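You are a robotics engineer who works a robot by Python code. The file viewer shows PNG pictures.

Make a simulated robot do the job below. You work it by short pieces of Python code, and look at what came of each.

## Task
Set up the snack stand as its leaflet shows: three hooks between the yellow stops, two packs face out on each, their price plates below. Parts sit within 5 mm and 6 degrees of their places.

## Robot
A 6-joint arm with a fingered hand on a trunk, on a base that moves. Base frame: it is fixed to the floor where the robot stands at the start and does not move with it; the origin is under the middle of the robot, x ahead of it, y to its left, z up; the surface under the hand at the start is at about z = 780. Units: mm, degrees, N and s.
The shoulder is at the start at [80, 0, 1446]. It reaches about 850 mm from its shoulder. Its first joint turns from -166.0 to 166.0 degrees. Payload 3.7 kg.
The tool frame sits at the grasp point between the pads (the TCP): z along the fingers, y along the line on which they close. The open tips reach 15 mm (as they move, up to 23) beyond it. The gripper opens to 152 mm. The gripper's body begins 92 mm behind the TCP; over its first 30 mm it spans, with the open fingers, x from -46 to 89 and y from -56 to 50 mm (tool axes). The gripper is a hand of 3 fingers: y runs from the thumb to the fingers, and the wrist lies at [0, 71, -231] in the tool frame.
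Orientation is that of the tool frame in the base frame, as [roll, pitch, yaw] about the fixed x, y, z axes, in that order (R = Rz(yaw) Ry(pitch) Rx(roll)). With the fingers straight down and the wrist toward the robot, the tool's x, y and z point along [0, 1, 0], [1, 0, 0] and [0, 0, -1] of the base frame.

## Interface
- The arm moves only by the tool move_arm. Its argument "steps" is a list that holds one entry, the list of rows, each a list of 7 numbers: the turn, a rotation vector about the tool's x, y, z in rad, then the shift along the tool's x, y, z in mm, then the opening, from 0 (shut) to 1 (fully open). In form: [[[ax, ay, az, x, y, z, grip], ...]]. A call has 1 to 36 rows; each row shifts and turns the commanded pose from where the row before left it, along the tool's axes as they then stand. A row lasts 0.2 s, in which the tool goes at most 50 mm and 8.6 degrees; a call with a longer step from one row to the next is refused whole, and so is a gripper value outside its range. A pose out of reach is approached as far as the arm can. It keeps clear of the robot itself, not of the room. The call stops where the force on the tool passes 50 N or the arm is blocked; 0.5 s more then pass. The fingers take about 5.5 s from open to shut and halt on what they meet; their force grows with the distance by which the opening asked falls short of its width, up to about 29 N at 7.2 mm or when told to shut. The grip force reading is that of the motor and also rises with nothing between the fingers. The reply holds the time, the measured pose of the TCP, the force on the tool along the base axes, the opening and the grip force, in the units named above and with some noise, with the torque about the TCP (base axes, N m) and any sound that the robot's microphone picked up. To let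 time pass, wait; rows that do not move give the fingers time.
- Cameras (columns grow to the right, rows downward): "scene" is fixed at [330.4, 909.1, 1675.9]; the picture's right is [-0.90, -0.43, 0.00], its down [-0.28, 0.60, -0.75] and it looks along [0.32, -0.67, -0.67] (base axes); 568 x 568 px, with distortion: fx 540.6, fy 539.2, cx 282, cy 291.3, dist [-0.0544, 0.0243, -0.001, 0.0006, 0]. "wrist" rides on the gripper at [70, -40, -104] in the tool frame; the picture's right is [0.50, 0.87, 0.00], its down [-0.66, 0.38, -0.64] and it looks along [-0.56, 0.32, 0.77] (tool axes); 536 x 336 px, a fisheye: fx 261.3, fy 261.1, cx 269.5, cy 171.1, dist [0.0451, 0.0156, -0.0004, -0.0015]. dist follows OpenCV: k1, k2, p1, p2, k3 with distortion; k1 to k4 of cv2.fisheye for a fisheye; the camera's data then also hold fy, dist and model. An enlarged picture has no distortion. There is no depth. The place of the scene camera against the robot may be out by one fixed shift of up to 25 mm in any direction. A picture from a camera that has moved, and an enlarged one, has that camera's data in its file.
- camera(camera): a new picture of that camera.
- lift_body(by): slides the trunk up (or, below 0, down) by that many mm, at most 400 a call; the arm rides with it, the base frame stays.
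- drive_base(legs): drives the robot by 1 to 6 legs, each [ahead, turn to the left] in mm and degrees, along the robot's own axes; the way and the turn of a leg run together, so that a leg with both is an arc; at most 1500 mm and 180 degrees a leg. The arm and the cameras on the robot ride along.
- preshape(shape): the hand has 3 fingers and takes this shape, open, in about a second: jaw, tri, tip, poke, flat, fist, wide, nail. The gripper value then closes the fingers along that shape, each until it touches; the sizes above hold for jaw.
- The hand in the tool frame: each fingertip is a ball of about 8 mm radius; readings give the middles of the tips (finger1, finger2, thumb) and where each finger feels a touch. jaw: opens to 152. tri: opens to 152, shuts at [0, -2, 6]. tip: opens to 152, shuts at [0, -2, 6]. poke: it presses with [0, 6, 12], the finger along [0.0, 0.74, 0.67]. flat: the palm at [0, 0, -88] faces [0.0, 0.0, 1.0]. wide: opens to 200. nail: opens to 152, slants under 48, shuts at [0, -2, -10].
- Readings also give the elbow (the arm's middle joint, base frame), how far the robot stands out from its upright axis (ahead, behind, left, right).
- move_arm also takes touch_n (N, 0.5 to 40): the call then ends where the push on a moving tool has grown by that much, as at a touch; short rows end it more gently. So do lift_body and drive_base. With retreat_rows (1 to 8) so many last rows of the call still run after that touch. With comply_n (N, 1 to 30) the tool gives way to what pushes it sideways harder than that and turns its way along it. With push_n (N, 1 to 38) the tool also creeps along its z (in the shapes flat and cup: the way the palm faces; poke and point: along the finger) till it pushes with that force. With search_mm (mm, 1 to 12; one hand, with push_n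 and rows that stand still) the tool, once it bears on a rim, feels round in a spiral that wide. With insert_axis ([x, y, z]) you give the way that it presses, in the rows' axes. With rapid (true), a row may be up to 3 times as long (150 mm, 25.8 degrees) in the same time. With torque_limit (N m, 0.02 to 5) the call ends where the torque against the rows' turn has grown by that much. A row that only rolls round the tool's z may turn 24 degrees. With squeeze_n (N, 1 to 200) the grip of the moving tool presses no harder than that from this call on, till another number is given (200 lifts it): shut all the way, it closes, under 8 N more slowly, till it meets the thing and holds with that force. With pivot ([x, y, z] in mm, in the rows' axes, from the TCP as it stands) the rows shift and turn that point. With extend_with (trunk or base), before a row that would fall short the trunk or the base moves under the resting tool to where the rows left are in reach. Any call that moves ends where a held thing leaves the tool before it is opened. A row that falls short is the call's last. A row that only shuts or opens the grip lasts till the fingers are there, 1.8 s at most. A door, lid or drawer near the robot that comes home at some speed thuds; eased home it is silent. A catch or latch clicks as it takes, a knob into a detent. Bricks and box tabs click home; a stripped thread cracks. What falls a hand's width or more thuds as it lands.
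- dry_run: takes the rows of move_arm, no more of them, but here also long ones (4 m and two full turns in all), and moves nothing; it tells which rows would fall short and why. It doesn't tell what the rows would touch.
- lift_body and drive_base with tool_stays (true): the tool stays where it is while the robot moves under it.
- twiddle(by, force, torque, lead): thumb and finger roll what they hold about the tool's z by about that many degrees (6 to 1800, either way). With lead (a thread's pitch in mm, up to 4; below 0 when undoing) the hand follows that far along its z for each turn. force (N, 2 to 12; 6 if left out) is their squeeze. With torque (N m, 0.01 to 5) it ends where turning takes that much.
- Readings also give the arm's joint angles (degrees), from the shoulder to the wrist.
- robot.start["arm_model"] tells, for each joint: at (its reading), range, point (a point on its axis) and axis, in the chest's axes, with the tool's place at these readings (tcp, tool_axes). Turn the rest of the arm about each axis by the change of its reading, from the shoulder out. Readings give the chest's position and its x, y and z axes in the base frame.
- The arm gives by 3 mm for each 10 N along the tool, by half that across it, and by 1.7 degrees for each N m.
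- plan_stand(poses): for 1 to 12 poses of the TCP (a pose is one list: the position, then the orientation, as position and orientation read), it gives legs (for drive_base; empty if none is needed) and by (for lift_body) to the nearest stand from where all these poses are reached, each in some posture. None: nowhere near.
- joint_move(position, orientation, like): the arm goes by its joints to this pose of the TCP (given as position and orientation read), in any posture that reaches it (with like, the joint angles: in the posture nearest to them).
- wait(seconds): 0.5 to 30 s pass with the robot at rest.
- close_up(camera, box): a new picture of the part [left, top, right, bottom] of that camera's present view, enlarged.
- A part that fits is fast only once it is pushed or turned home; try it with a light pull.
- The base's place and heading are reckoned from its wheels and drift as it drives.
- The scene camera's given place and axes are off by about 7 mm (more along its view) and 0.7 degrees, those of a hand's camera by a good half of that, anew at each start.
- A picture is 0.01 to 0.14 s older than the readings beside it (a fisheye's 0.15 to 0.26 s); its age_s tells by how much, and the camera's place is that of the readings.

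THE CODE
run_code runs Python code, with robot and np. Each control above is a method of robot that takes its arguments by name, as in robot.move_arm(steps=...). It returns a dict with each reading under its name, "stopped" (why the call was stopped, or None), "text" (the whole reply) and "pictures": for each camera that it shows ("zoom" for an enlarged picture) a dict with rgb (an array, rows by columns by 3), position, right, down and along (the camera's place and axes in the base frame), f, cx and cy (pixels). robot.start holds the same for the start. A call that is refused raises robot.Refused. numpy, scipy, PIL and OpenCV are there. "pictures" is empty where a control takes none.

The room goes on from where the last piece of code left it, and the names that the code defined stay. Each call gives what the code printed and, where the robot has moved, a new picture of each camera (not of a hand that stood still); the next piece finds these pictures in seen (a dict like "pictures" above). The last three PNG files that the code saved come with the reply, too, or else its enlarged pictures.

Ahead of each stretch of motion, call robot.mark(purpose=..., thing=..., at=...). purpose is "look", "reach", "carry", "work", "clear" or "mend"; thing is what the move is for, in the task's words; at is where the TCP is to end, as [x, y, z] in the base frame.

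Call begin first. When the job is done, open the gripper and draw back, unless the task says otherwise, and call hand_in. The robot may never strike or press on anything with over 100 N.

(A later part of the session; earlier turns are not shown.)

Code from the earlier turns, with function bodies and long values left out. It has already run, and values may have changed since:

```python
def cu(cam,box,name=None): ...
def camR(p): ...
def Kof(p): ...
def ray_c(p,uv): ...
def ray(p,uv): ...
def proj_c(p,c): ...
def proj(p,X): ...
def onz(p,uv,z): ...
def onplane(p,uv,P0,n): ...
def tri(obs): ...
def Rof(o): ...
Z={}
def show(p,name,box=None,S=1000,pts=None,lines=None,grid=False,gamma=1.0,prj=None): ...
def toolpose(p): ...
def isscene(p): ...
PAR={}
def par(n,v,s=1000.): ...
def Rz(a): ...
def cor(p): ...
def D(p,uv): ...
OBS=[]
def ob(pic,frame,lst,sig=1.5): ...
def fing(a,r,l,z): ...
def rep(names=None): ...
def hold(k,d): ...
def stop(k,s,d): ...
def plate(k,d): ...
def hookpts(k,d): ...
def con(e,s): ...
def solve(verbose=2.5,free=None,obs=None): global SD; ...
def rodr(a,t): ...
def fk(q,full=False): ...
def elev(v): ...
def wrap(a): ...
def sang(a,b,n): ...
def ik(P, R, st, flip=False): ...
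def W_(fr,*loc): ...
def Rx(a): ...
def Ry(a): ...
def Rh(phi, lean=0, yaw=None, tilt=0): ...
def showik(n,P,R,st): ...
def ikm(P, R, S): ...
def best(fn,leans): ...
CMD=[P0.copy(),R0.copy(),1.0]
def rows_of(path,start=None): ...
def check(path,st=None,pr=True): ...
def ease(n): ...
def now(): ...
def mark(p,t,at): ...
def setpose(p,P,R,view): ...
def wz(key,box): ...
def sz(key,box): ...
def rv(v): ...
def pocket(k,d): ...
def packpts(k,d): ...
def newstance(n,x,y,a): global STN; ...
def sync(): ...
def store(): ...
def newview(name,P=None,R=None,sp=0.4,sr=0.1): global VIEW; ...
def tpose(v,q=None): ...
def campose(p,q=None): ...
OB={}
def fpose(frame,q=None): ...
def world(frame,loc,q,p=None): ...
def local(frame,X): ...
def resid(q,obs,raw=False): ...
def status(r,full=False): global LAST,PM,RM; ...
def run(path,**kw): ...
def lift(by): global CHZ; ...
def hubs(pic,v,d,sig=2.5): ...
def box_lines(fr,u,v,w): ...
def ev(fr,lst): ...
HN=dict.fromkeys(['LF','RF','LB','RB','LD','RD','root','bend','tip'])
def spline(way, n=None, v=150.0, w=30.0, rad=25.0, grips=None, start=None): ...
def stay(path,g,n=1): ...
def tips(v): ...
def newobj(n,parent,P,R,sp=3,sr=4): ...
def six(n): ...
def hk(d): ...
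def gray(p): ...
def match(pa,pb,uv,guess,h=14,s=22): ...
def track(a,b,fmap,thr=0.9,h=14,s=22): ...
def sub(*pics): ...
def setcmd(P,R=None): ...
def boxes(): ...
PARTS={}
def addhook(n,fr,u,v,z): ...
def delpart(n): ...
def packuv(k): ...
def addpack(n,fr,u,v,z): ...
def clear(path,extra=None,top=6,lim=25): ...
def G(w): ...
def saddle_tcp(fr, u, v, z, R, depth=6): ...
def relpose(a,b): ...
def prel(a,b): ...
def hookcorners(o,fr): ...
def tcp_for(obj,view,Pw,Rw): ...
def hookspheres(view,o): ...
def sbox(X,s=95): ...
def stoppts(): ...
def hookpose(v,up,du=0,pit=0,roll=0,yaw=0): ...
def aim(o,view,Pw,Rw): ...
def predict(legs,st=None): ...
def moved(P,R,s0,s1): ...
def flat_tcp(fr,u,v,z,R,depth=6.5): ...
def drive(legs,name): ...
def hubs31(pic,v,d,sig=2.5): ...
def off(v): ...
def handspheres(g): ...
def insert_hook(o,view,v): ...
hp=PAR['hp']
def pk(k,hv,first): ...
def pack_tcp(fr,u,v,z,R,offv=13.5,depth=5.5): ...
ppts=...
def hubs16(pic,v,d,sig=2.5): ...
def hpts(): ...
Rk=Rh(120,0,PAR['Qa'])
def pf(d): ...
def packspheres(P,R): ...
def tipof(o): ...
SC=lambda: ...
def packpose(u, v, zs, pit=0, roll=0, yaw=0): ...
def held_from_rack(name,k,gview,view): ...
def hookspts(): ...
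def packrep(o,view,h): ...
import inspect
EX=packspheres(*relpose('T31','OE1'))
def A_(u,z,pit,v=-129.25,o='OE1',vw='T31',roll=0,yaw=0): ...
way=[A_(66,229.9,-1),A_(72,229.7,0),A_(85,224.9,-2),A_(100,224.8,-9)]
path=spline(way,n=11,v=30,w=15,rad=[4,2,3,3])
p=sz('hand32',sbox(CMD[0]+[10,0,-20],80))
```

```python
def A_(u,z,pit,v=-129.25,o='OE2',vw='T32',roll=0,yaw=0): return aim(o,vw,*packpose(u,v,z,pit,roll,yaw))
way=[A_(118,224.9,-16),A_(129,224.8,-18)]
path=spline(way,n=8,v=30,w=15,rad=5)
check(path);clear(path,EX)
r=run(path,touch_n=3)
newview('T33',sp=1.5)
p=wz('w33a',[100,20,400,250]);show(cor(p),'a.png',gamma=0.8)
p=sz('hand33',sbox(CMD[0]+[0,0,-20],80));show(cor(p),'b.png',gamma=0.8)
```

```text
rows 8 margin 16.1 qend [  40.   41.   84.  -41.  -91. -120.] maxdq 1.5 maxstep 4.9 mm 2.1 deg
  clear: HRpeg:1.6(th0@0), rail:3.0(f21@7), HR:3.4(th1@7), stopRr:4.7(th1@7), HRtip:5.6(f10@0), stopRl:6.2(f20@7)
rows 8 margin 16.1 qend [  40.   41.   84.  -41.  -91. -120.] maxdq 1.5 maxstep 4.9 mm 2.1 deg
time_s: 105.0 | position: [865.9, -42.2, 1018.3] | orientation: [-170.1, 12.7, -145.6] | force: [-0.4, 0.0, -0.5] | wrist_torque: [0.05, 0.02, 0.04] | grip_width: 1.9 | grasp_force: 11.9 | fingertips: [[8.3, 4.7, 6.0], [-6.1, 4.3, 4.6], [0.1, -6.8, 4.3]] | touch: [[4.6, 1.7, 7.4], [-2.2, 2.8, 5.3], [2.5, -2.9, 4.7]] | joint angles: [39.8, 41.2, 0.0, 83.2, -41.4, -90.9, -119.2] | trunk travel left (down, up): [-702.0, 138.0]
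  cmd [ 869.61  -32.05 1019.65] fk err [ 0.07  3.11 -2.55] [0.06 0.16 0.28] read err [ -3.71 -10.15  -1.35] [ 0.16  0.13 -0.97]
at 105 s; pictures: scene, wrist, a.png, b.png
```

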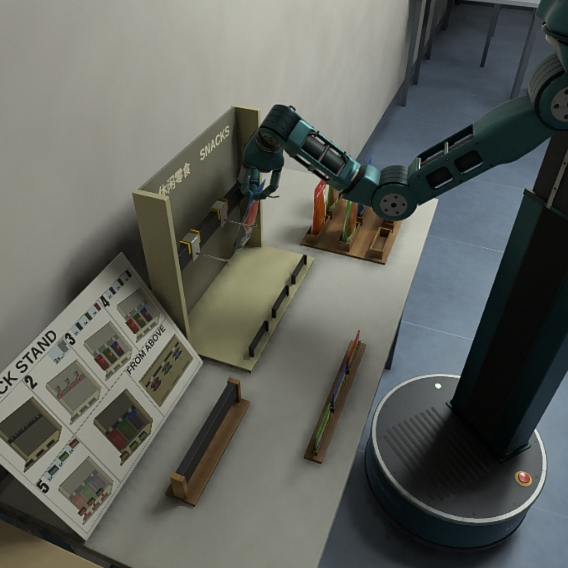

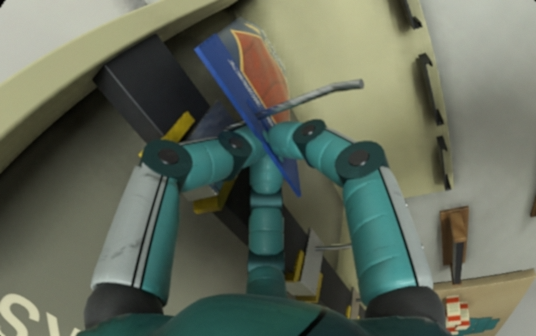

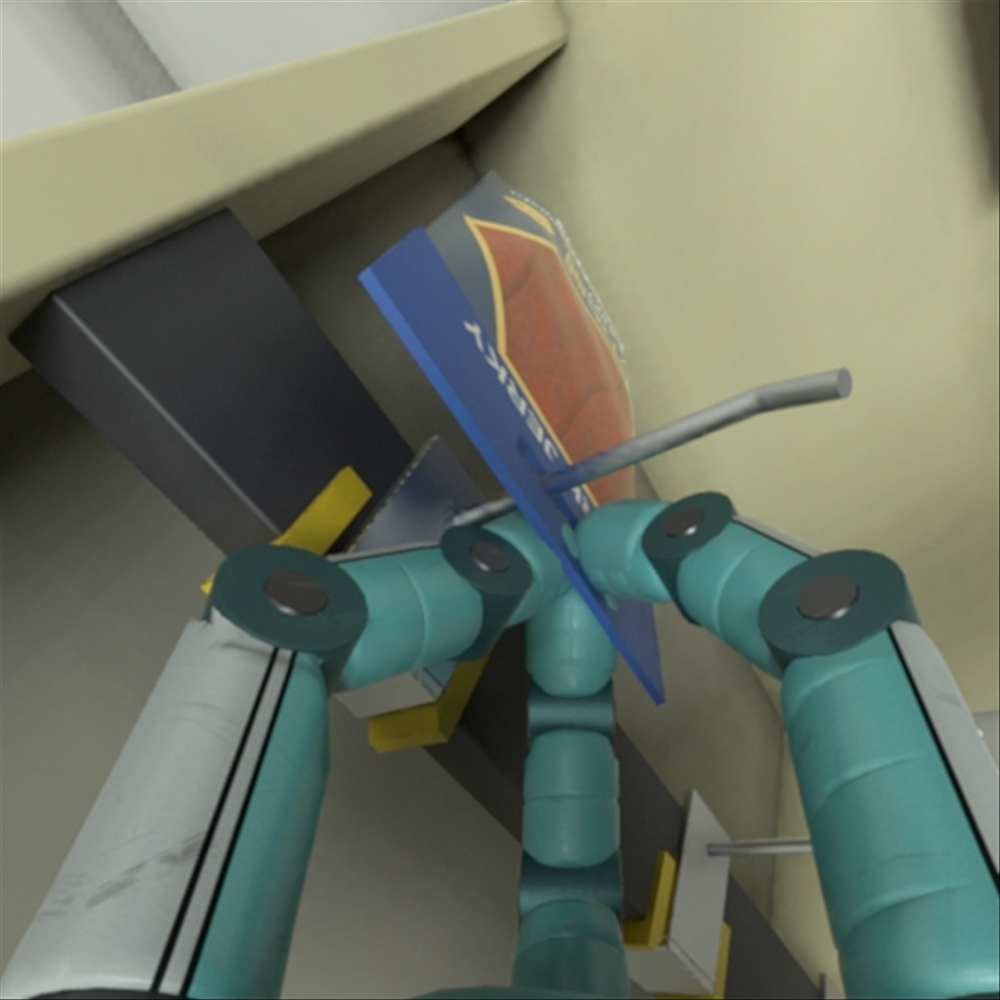

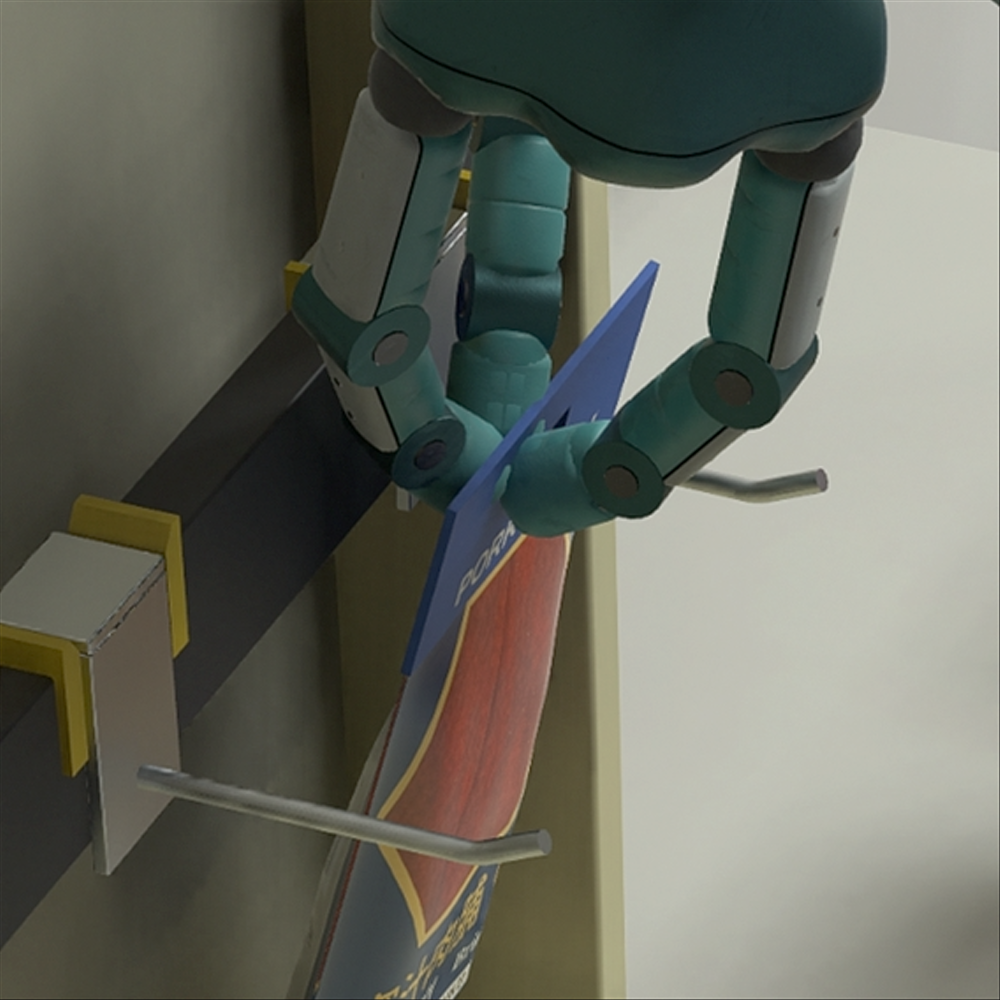

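```python
newobj('OE3','T33',*relpose('T32','OE2'),sp=0.7,sr=2)
ob('w33a','OR',hk(dict(tip=(844,383),bend=(758,400),RD=(438,435),root=(456,519))))
ob('w33a','OM',hk(dict(RD=(694,790),root=(709,849))))
ob('w33a','S',stop('R','R',dict(BO=(349,466),BI=(372,494))) if False else [('(su,-hp-svo,szb)',(349,466)),('(su,-hp-sv,szb)',(372,494))])
ob('w33a','OE3',pf(dict(TR=(369,267),bTR=(358,274),BR=(424,227),TL=(665,700),bTL=(657,704))))
ob('hand33','OE3',pf(dict(TR=(660,263),bTR=(651,260),TL=(457,513),bTL=(447,510),BL=(411,676),bBL=(401,673))))
solve(free=six('T33')+six('OE3'),obs=sub('w33a','hand33'))
packrep('OE3','T33','OR');off('T33')
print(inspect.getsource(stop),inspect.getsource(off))
print(proj(cor(Z['hand33']),np.vstack([ev('OR',hk(HN))[-2:],ev('OM',hk(HN))]))*1000/Z['hand33']['rgb'].shape[1])
```

```text
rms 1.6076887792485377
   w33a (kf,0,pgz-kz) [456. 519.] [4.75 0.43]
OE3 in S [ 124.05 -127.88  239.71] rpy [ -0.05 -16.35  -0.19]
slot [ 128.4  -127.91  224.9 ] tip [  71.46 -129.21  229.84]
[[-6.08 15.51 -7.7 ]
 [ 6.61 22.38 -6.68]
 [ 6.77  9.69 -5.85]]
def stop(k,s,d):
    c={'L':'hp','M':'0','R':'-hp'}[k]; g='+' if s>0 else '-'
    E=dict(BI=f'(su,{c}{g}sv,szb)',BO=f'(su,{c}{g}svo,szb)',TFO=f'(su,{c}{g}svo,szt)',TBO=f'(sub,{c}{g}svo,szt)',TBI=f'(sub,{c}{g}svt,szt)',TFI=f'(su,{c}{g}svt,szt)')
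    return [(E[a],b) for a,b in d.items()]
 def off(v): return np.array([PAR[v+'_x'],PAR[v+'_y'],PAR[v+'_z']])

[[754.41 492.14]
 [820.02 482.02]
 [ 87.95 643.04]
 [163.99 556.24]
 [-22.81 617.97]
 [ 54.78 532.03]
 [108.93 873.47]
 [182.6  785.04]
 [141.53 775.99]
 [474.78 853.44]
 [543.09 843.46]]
at 105 s; pictures: none, as the robot has not moved
```

```python
Rs=Rz(PAR['Sa'])
P1=CMD[0]+Rs@[0.5,-0.9,-0.5];R1=CMD[1].copy()
path=[(P1,R1,0),(P1,R1,G(16))]
up=spline([(P1+[0,0,16],R1),(P1+Rs@[-8,0,36],R1)],n=5,rad=6,start=[P1,R1,G(16)])
path+=up
check(path);clear(path)
mark('clear','first blue pack',path[-1][0])
r=run(path)
newview('T34',sp=1.5)
p=wz('w34a',[100,20,400,250]);show(cor(p),'a.png',gamma=0.8)
p=sz('hand34',sbox(W_('S',120,-129,200),90));show(cor(p),'b.png',gamma=0.8)
```

```text
rows 7 margin 18.7 qend [  40.   43.   88.  -42.  -96. -124.] maxdq 1.6 maxstep 11.0 mm 0.0 deg
  clear: rail:-0.4(f20@1), HR:0.6(th1@1), HRpeg:1.0(th0@1), stopRr:1.1(th1@1), stopRl:4.1(f20@3), HRtip:8.8(f11@1)
rows 7 margin 18.7 qend [  40.   43.   88.  -42.  -96. -124.] maxdq 1.6 maxstep 11.0 mm 0.0 deg
time_s: 107.0 | position: [857.8, -43.8, 1054.2] | orientation: [-170.0, 12.8, -145.6] | force: [0.0, -0.4, 0.8] | wrist_torque: [0.02, 0.0, 0.02] | grip_width: 17.4 | grasp_force: 0.1 | fingertips: [[14.3, 8.1, 6.3], [-14.0, 8.3, 5.6], [0.0, -15.6, 6.1]] | joint angles: [39.9, 43.1, 0.0, 88.2, -41.7, -95.9, -123.7] | trunk travel left (down, up): [-702.0, 138.0]
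  cmd [ 862.22  -33.59 1055.15] fk err [ 0.15  1.61 -1.78] [ 0.05 -0.03  0.2 ] read err [ -4.42 -10.21  -0.95] [ 0.14 -0.01 -0.99]
at 107 s; pictures: scene, wrist, a.png, b.png
```

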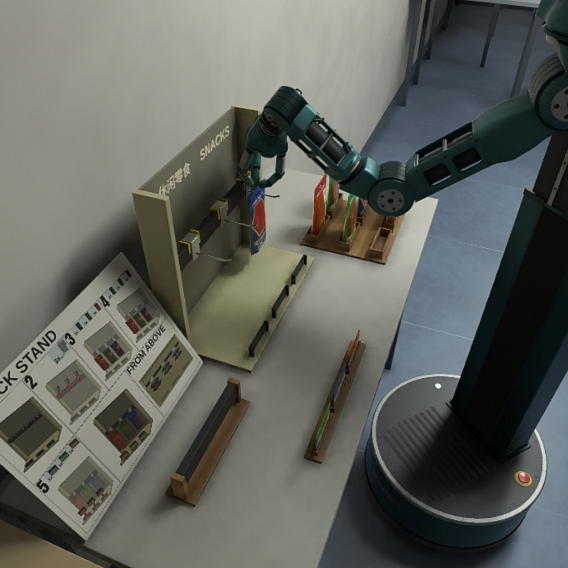

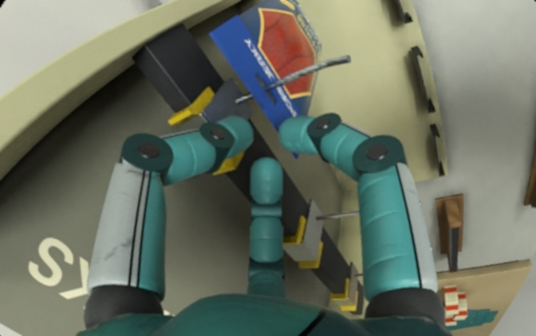

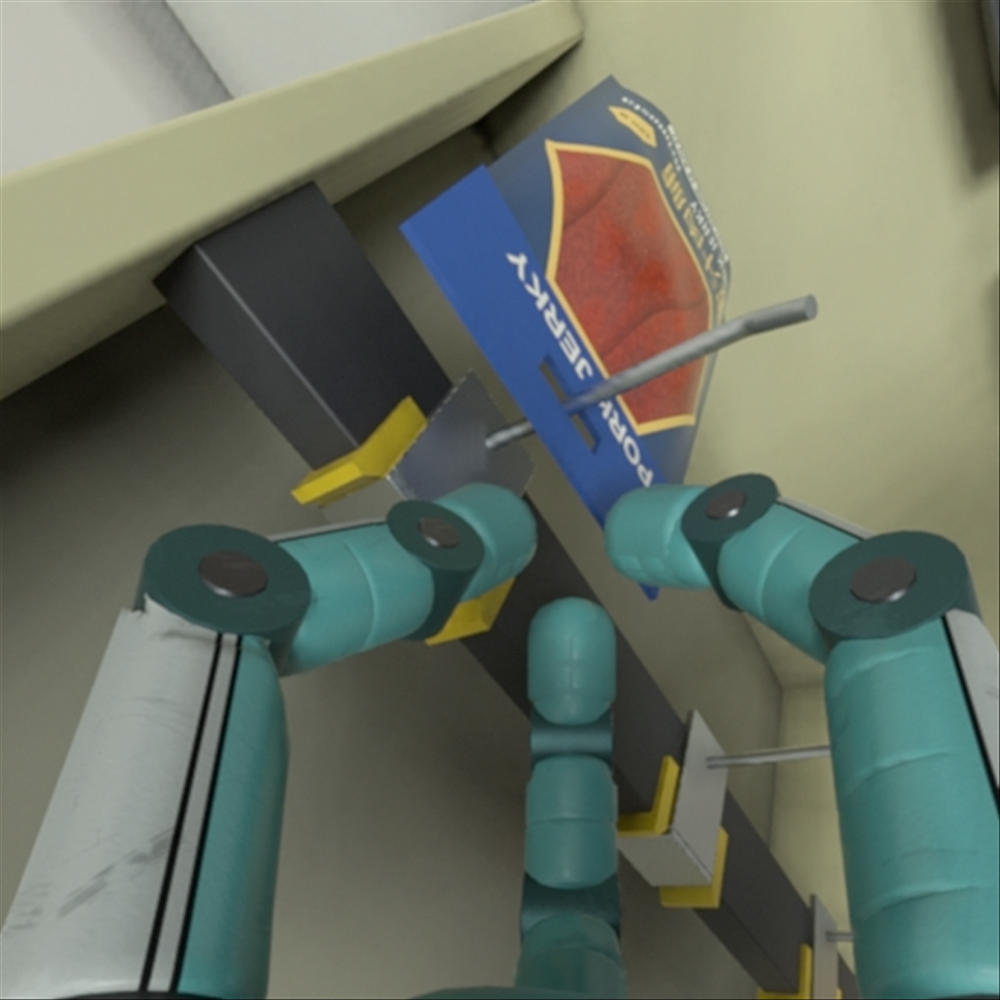

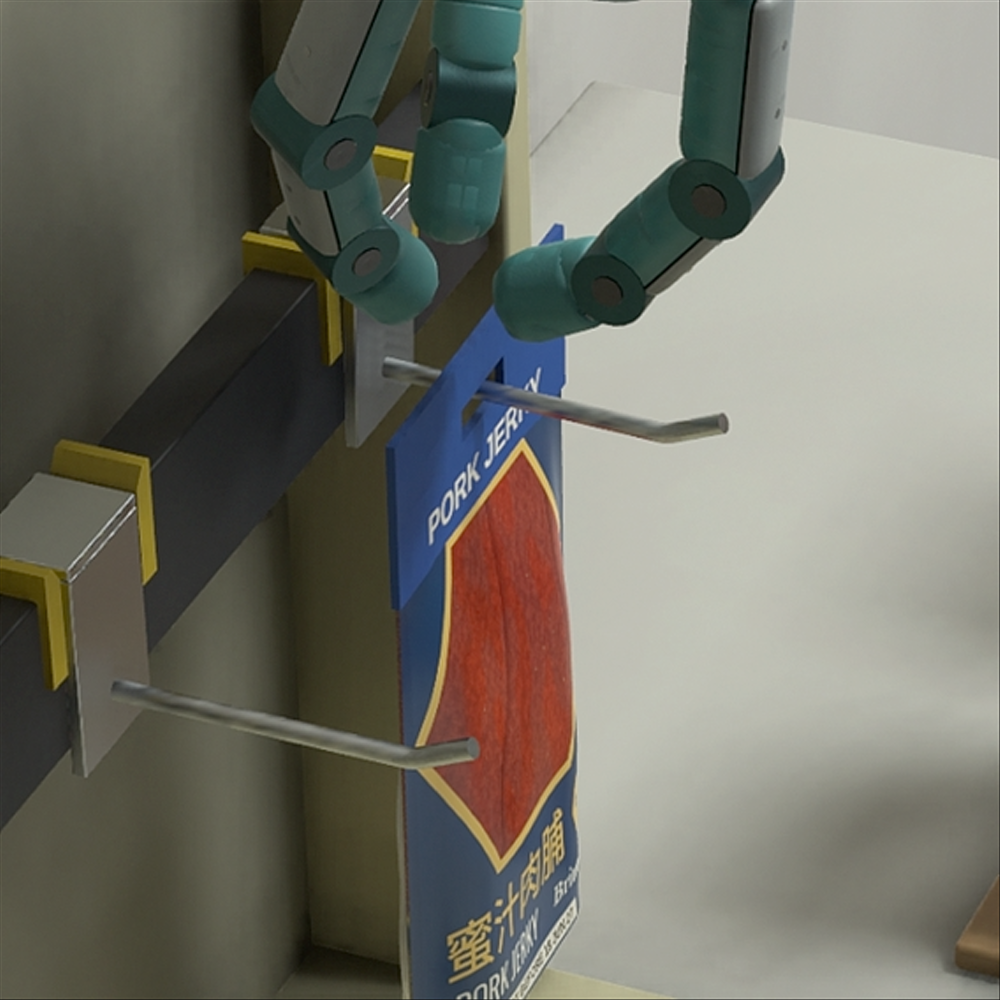

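```python
def hang(name,u,v): newobj(name,'S',[u,v,239.5],np.eye(3),sp=[8,5,1.5],sr=[3,10,10])
hang('OE',129,-129)
ob('w34a','OR',hk(dict(tip=(810,308),bend=(744,325),RD=(473,371),root=(489,443))))
ob('w34a','OM',hk(dict(RD=(695,709),root=(709,763))))
ob('w34a','S',stop('R',-1,dict(BO=(409,396),BI=(428,421),TBO=(291,492))))
ob('w34a','OE',pf(dict(TR=(407,222),bTR=(400,228),BR=(484,164),TL=(657,598))))
ob('hand34','OE',pf(dict(TR=(564,226),bTR=(556,223),TL=(395,448),bTL=(386,446),BL=(400,611),bBL=(391,608))))
solve(free=six('T34')+six('OE'),obs=sub('w34a','hand34'))
def hrep(o): prel('S',o);print('slot',local('S',W_(o,0,0,-SC())))
hrep('OE');print(off('T34'))
p=sz('s34b',sbox(W_('S',120,-129,160),120));show(cor(p),'b.png',gamma=0.8)
```

```text
rms 2.636619280614362
   w34a (kf-pgl2,0,pgz2-kz) [810. 308.] [0.61 6.12]
   w34a (kf-pgl,0,pgz1-kz) [744. 325.] [0.59 8.24]
   w34a (kf,0,pgz-kz) [489. 443.] [5.63 4.38]
   w34a (kf,0,pgz-kz) [709. 763.] [-0.65 -3.9 ]
   w34a (su,-hp-sv,szb) [428. 421.] [-3.09 -5.07]
   w34a (sub,-hp-svo,szt) [291. 492.] [-1.78 -3.61]
OE in S [ 126.93 -130.24  239.92] rpy [-0.23 -0.32  1.32]
slot [ 127.01 -130.3   224.48]
[-0.28  2.49 -2.49]
at 107 s; pictures: b.png
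```

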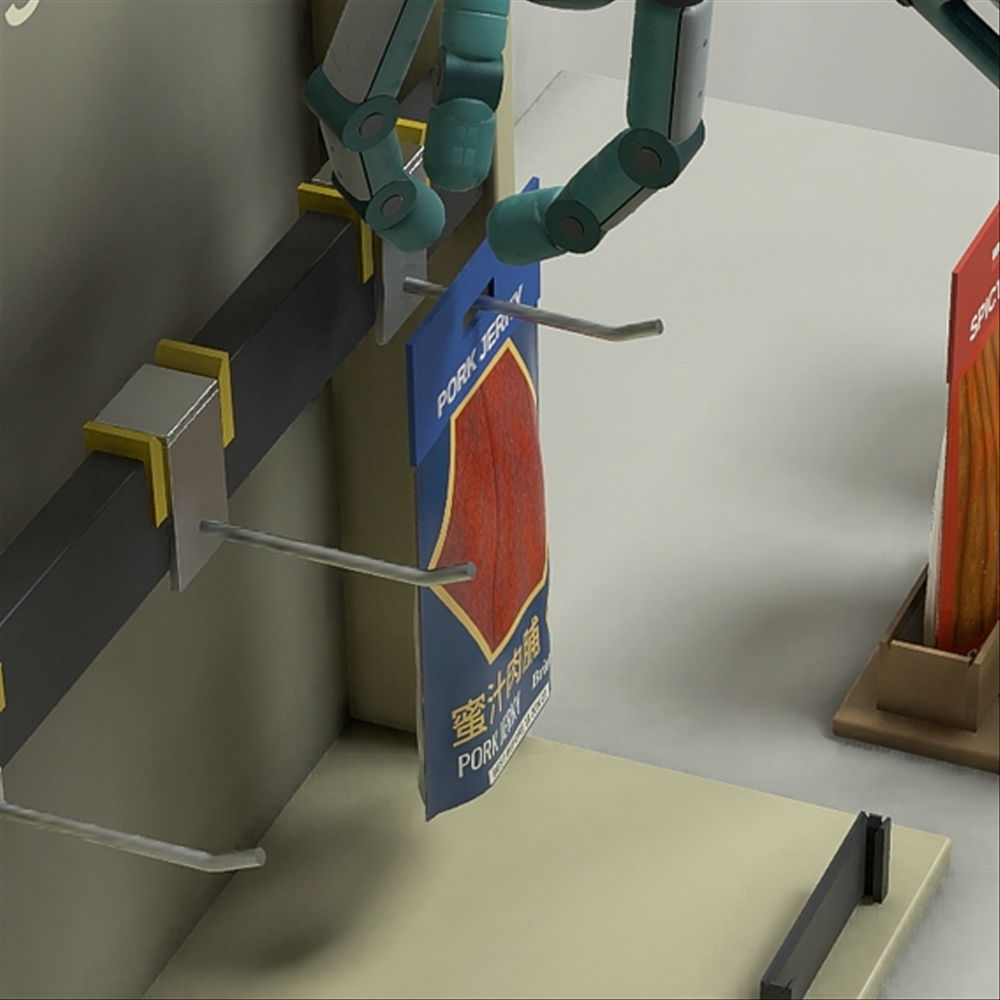

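```python
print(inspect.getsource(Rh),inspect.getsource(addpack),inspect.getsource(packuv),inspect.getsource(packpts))
print(Rk, OB['OR'][0], PAR['Qa'],PAR['Sa'])
newobj('OR2',OB['OR'][0],*relpose(OB['OR'][0],'OR'),sp=[0.3,2,0.3],sr=[0.5,0.5,1.5])
OBS[:]=[(o[0],'OR2')+o[2:] if (o[0]=='w34a' and o[1]=='OR') else o for o in OBS]
ob('hand34','OR2',hk(dict(tip=(723,424),bend=(659,434),root=(386,366),LD=(355,447))))
solve(free=six('T34')+six('OE')+six('OR2'),obs=sub('w34a','hand34'))
hrep('OE');print(off('T34'));print(local('S',ev('OR2',hk(HN)))[-3:])
addpack('hungE','S',127,-130,240)
for k,v in(('C',0),('F',hp)):
  for lean in(-5,0,5,10,15):
    Rk=Rh(120,lean,PAR['Qa'],0);Pk=pack_tcp('Q',*packuv(k),PAR['qh'],Rk)
    ms=[check([(Pk,Rk,0)],pr=False),check([(Pk+[0,0,42],Rk,0)],pr=False)]
    for u,z,t in((60,245,0),(128,240,-18)):
        R=Rz(PAR['Sa'])@Ry(t)@Rh(120,lean,0,0);ms.append(check([(pack_tcp('S',u,v,z,R),R,0)],pr=False))
    print(k,lean,np.round(ms,1))
```

```text
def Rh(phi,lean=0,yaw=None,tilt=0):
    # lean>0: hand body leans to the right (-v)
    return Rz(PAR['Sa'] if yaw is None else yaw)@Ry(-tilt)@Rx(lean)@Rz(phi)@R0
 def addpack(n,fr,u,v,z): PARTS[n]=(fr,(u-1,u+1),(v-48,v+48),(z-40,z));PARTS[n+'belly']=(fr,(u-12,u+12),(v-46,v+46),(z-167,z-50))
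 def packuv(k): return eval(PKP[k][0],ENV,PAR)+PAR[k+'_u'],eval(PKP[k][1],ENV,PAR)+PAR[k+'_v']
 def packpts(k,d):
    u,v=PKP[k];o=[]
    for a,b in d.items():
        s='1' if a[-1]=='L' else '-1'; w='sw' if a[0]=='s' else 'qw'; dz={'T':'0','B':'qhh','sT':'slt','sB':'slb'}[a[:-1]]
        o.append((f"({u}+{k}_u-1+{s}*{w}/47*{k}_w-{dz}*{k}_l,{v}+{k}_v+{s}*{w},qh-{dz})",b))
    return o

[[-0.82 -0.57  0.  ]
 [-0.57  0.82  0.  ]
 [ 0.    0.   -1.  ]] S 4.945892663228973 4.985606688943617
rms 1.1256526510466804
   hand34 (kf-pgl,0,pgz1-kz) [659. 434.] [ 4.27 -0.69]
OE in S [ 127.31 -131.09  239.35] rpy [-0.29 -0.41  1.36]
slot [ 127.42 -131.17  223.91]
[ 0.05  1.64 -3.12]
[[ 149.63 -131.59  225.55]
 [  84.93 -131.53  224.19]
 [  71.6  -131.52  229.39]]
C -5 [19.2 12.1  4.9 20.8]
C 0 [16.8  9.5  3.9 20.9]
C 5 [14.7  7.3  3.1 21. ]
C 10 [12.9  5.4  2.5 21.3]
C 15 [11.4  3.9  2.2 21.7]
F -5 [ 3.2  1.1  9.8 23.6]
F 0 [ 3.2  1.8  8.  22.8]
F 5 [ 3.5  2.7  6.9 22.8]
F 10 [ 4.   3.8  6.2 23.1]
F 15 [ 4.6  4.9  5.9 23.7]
at 107 s; pictures: none, as the robot has not moved
```

```python
Rk=Rh(120,0,PAR['Qa'],0);Pk=pack_tcp('Q',*packuv('C'),PAR['qh'],Rk,offv=15,depth=5)
print(packuv('C'),local('S',Pk),{k:round(PAR[k],2) for k in PAR if k[:2] in('C_','E_','F_','D_','A_','B_')},off('T28'),off('T29'))
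path=spline([(Pk+[8,0,55],Rk),(Pk+[0,0,20],Rk),(Pk,Rk)],v=130,rad=[40,10,5],grips=G(17))
check(path);clear(path)
```

```text
(0.3388131305825878, -64.50561190429865) [ -57.47 -309.94  175.53] {'A_u': 0.11, 'A_v': -0.01, 'A_w': 0.06, 'A_l': 0.0, 'B_u': -0.18, 'B_v': -0.03, 'B_w': 0.11, 'B_l': 0.0, 'C_u': 0.34, 'C_v': -0.51, 'C_w': 0.12, 'C_l': 0.0, 'D_u': 0.0, 'D_v': -0.19, 'D_w': -0.02, 'D_l': 0.01, 'E_u': 0.26, 'E_v': -0.25, 'E_w': -0.06, 'E_l': 0.01, 'F_u': 0.33, 'F_v': -0.39, 'F_w': 0.18, 'F_l': 0.01} [0.77 0.53 0.52] [0. 0. 0.]
rows 15 margin 8.4 qend [  69.   22.  110.  -25.  -98. -151.] maxdq 3.7 maxstep 31.1 mm 1.9 deg
  clear: packC:1.4(f20@14), stopRl:12.2(f20@0), HR:13.1(th0@0), rail:16.5(f20@0), stopRr:19.2(th0@0), hungE:20.8(f20@2)
at 107 s; pictures: none, as the robot has not moved
```

```python
mark('reach','first green pack',Pk)
r=run(path)
newview('T35',sp=1.5)
p=wz('w35a',[150,30,390,250]);show(cor(p),'a.png',gamma=0.8,pts=ppts('C'))
p=sz('hand35',sbox(CMD[0]+[0,0,-10],80));show(cor(p),'b.png',gamma=0.8,pts=ppts('C'))
```

```text
rows 15 margin 8.4 qend [  69.   22.  110.  -25.  -98. -151.] maxdq 3.7 maxstep 31.1 mm 1.9 deg
time_s: 110.5 | position: [692.2, -249.9, 954.5] | orientation: [-180.0, -0.1, -146.1] | force: [0.1, 0.8, -0.7] | wrist_torque: [0.01, 0.0, 0.03] | grip_width: 17.5 | grasp_force: 0.0 | fingertips: [[14.3, 8.1, 6.3], [-14.8, 9.2, 6.3], [0.0, -15.6, 6.1]] | joint angles: [68.8, 21.5, 0.0, 109.9, -24.6, -97.9, -150.9] | trunk travel left (down, up): [-702.0, 138.0]
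  cmd [ 700.45 -243.19  955.27] fk err [ 0.65  2.45 -2.27] [0.03 0.01 0.32] read err [-8.25 -6.71 -0.77] [-0.06  0.08 -1.05]
at 110 s; pictures: scene, wrist, a.png, b.png
```

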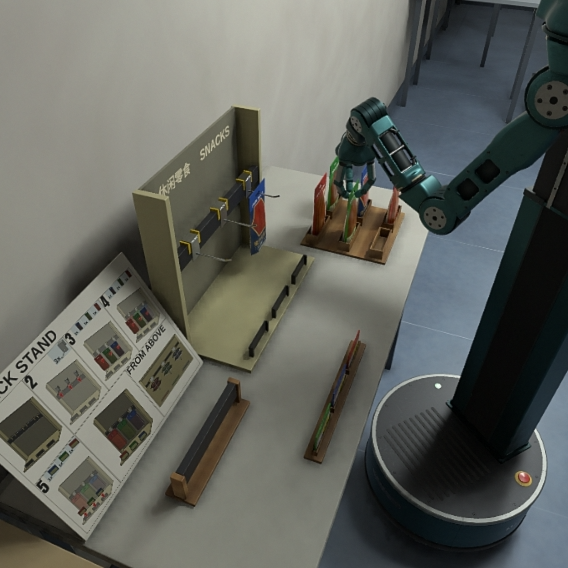

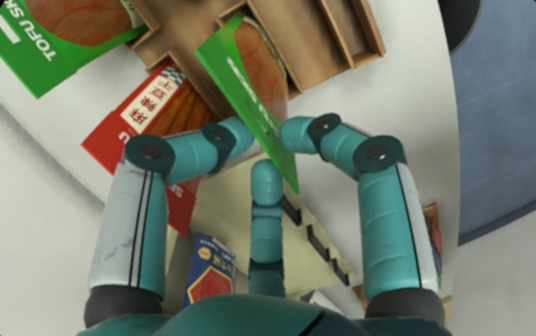

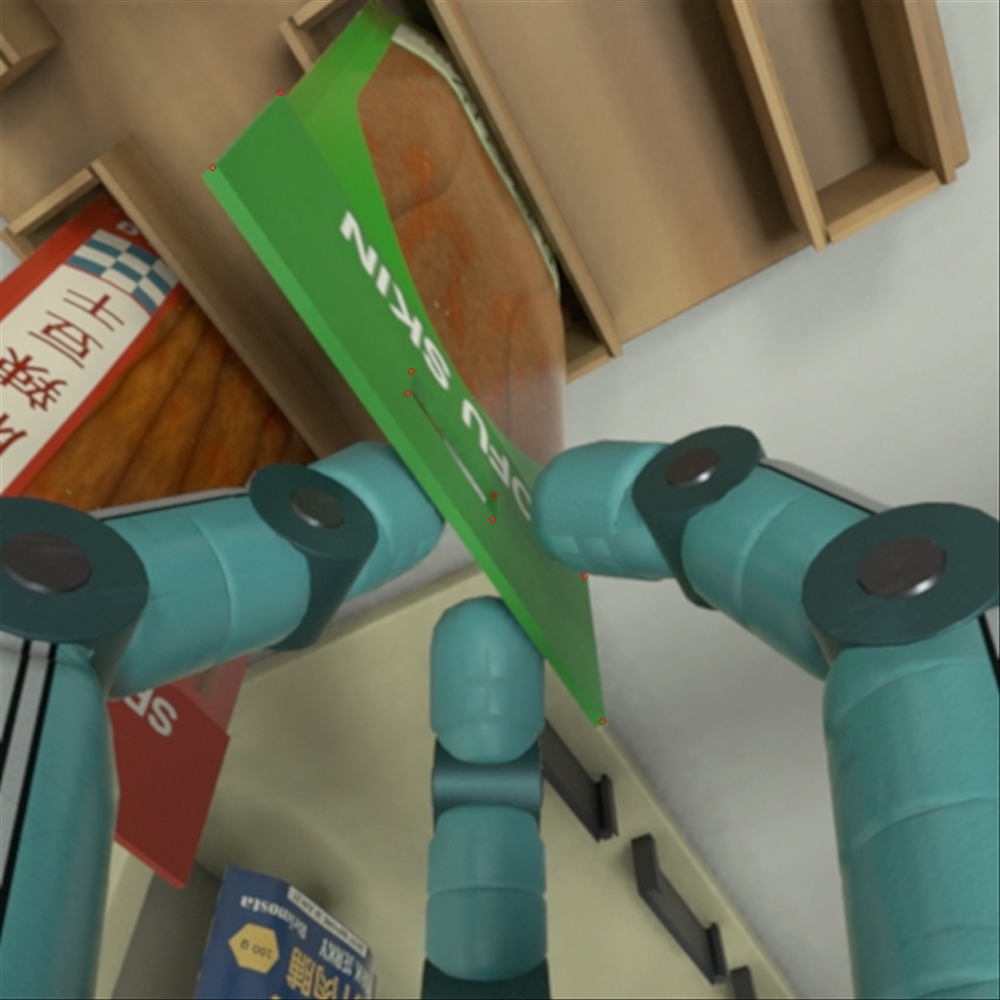

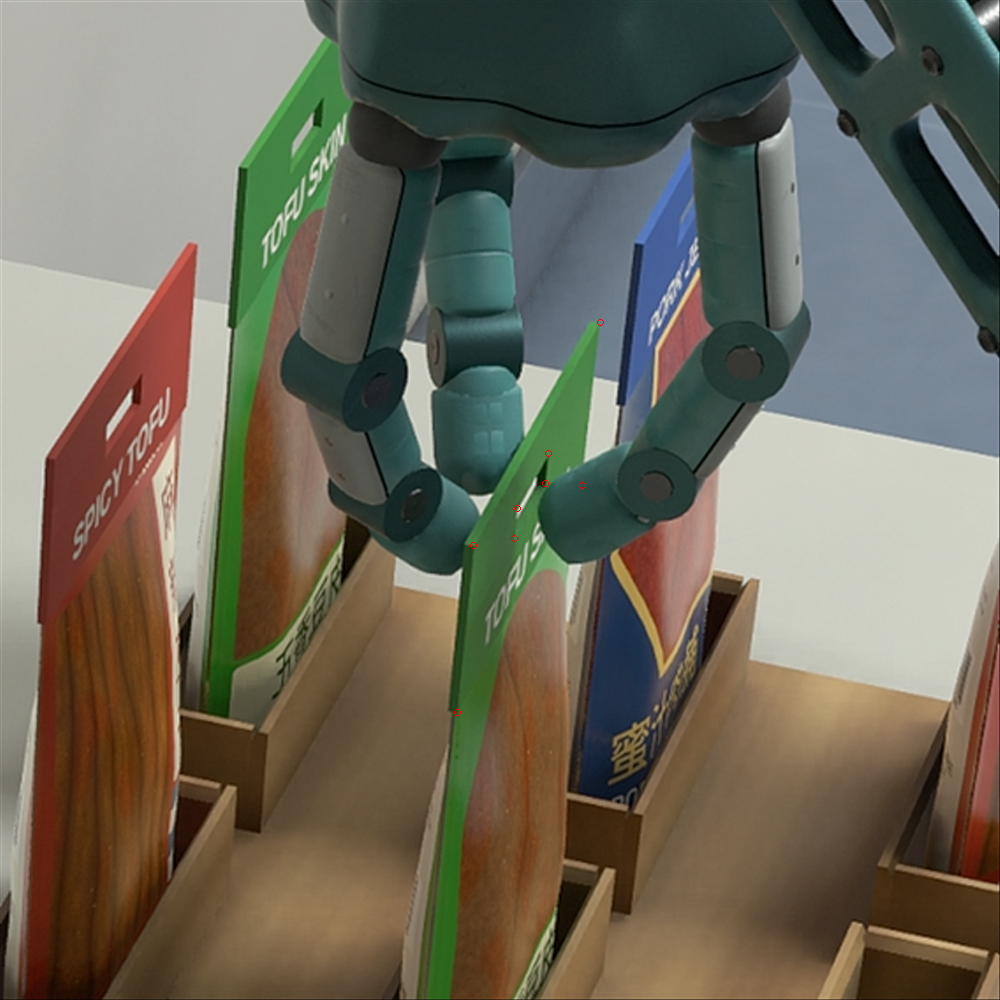

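```python
ob('w35a','Q',packpts('C',dict(TR=(214,167),BR=(283,94),TL=(605,722))))
solve(free=six('T35'),obs=sub('w35a'));print(off('T35'))
r=run(stay([],0,1),squeeze_n=12)
delpart('packC')
held_from_rack('OC0','C','T35','T35')
EX=packspheres(*relpose('T35','OC0'))
def carry(o,vw,hook,mid,tilt=-8,pre=11,pit=-3):
    t=tipof(hook);Pe,Re=tcp_for(o,vw,*packpose(t[0]-pre,t[1],t[2]+1,pit))
    Rm=Rz(PAR['Sa'])@Ry(tilt)@Rz(-PAR['Sa'])@CMD[1]
    way=[(CMD[0]+[0,0,44],CMD[1].copy())]+[(W_('S',*m),Rm) for m in mid]+[(Pe,Re)]
    return way
way=carry('OC0','T35','OM',[(-50,-170,228),(20,5,240)])
path=spline(way,v=160,rad=[10,50,35,5])
check(path);clear(path,EX)
```

```text
rms 0.8532227986080209
[ 0.27 -0.13 -0.14]
rows 1 margin 16.6 qend [  69.   22.  110.  -25.  -98. -151.] maxdq 0 maxstep 0.0 mm 0.0 deg
time_s: 111.8 | position: [692.0, -249.9, 954.3] | orientation: [-180.0, -0.1, -146.1] | force: [0.3, -0.3, -0.5] | mean force: [0.1, -0.19, 0.2] | wrist_torque: [-0.01, 0.01, 0.02] | grip_width: 1.2 | grasp_force: 11.8 | fingertips: [[9.3, 5.1, 5.8], [-5.9, 4.0, 4.6], [0.1, -6.9, 6.4]] | touch: [[3.6, 1.4, 6.2], -, -] | joint angles: [68.8, 21.4, 0.0, 110.0, -24.7, -97.9, -150.9] | trunk travel left (down, up): [-702.0, 138.0]
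  cmd [ 700.45 -243.19  955.27] fk err [-0.    2.25 -2.48] [-0.04  0.03  0.25] read err [-8.45 -6.71 -0.97] [-0.06  0.08 -1.05]
rows 16 margin 1.6 qend [  26.   46.   80.  -44. -110. -118.] maxdq 7.6 maxstep 39.1 mm 1.9 deg
  clear: HMtip:5.1(th0@15), table:9.0(held@0), HMpeg:17.1(th0@15)
at 112 s; pictures: scene, wrist
```

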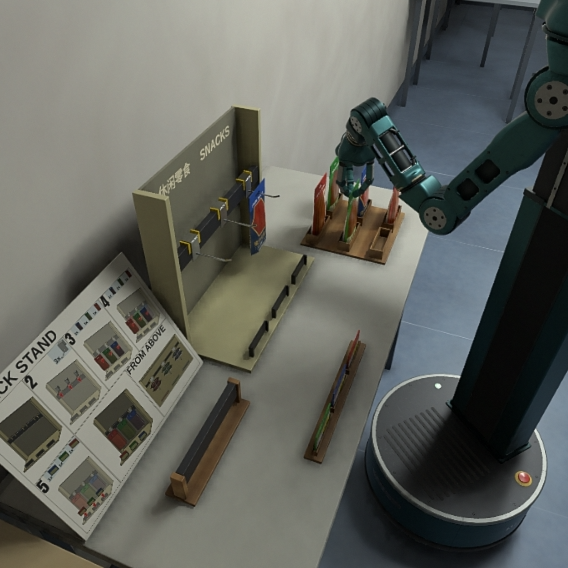

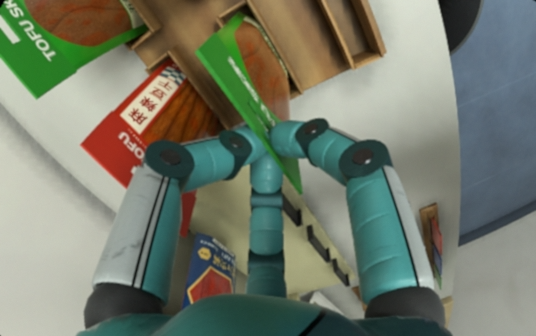

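```python
p=wz('w35b',[150,30,390,250]);show(cor(p),'a.png',gamma=0.8,pts=ppts('C'))
for tilt,mid in((-12,[(-45,-170,226),(25,-15,238)]),(-12,[(-45,-180,226),(15,-40,236)]),(-10,[(-40,-190,226),(20,-60,236)])):
    way=carry('OC0','T35','OM',mid,tilt,pit=-4)
    path=spline(way,v=150,rad=[10,50,35,5])
    check(path);clear(path,EX,lim=40);print([round(check([x],pr=False),1) for x in path])
```

```text
rows 17 margin 4.6 qend [  26.   45.   82.  -45. -110. -118.] maxdq 7.3 maxstep 36.7 mm 2.7 deg
  clear: HMtip:5.0(th0@16), table:9.0(held@0), HMpeg:17.2(th0@16), holderR:24.2(held@9), holderM:29.0(held@10), packD:35.4(held@0)
[np.float64(15.8), np.float64(13.8), np.float64(10.6), np.float64(8.5), np.float64(7.9), np.float64(7.4), np.float64(7.2), np.float64(6.9), np.float64(6.3), np.float64(5.6), np.float64(5.2), np.float64(5.2), np.float64(5.0), np.float64(4.7), np.float64(4.6), np.float64(4.7), np.float64(4.8)]
rows 16 margin 4.4 qend [  26.   45.   82.  -45. -110. -118.] maxdq 7.7 maxstep 38.8 mm 2.9 deg
  clear: HMtip:4.7(th0@15), table:9.0(held@0), HMpeg:17.2(th0@15), holderR:24.1(held@8), holderM:29.7(held@10), packD:35.4(held@0)
[np.float64(15.8), np.float64(13.5), np.float64(9.9), np.float64(8.4), np.float64(7.9), np.float64(7.7), np.float64(7.6), np.float64(7.0), np.float64(6.1), np.float64(5.6), np.float64(5.2), np.float64(4.7), np.float64(4.4), np.float64(4.5), np.float64(4.7), np.float64(4.8)]
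rows 16 margin 4.4 qend [  26.   45.   82.  -45. -110. -118.] maxdq 6.7 maxstep 37.7 mm 2.6 deg
  clear: HMtip:4.3(th0@15), table:9.0(held@0), HMpeg:17.2(th0@15), holderR:23.2(held@8), holderM:32.7(held@10), packAbelly:35.2(held@6)
[np.float64(15.8), np.float64(13.6), np.float64(10.1), np.float64(8.4), np.float64(7.9), np.float64(7.5), np.float64(7.1), np.float64(6.5), np.float64(5.8), np.float64(5.5), np.float64(5.1), np.float64(4.7), np.float64(4.4), np.float64(4.5), np.float64(4.7), np.float64(4.8)]
at 112 s; pictures: a.png
```

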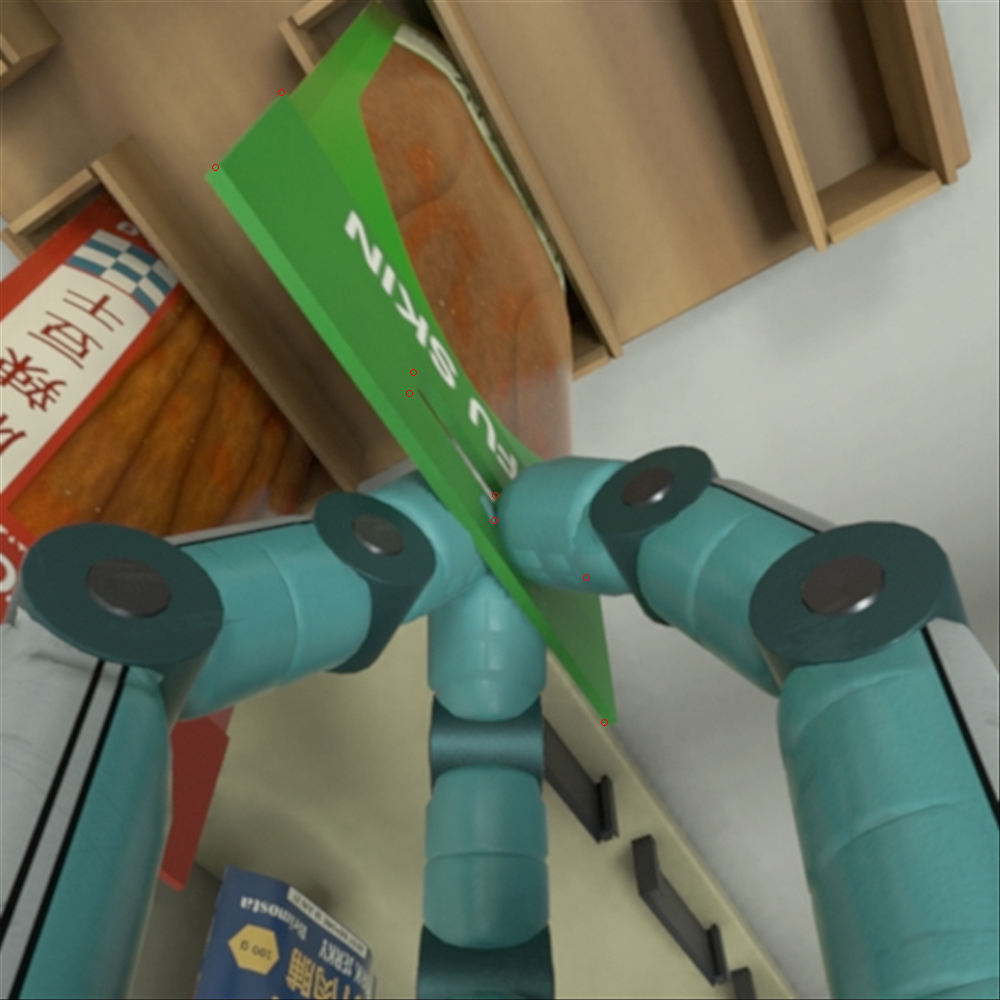

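```python
way=carry('OC0','T35','OM',[(-40,-190,226),(20,-60,236)],-9,pre=12,pit=-2)
path=spline(way,v=140,rad=[10,50,35,5]);clear(path,EX)
mark('carry','first green pack',W_('S',130,15,240))
r=run(path)
newview('T36',sp=1.5)
newobj('OC1','T36',*relpose('T35','OC0'),sp=2,sr=4)
def heldpts(o): return ev(o,pf({k:None for k in('TR','TL','BR','BL')}))
def prelook(n,o,h):
    pts=np.vstack([heldpts(o),ev(h,hk(HN)),stoppts()])
    p=wz(f'w{n}a',[100,20,330,230]);show(cor(p),'a.png',gamma=0.8,pts=pts)
    p=sz(f'hand{n}',sbox(CMD[0]+[20,0,-20],80));show(cor(p),'b.png',gamma=0.8,pts=pts)
prelook(36,'OC1','OM')
```

```text
clear: HMtip:4.6(th0@16), table:9.0(held@0), HMpeg:17.6(th0@16), holderR:23.3(held@9)
rows 17 margin 3.7 qend [  26.   47.   79.  -44. -111. -118.] maxdq 6.7 maxstep 35.4 mm 2.2 deg
time_s: 115.5 | position: [789.7, 82.7, 1024.1] | orientation: [-179.2, 1.7, -146.0] | force: [-0.3, -0.6, -0.9] | wrist_torque: [0.01, -0.01, 0.01] | grip_width: 1.2 | grasp_force: 11.4 | fingertips: [[9.3, 5.1, 5.8], [-5.9, 2.8, 4.6], [0.1, -6.9, 6.4]] | touch: [[3.4, 2.0, 5.7], -, -] | joint angles: [26.0, 46.3, 0.0, 78.7, -43.5, -110.4, -117.8] | trunk travel left (down, up): [-702.0, 138.0]
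  cmd [ 790.83   91.11 1027.31] fk err [-0.78  3.05 -4.29] [0.17 0.17 0.29] read err [-1.13 -8.41 -3.21] [ 0.17  0.15 -0.96]
at 116 s; pictures: scene, wrist, a.png, b.png
```

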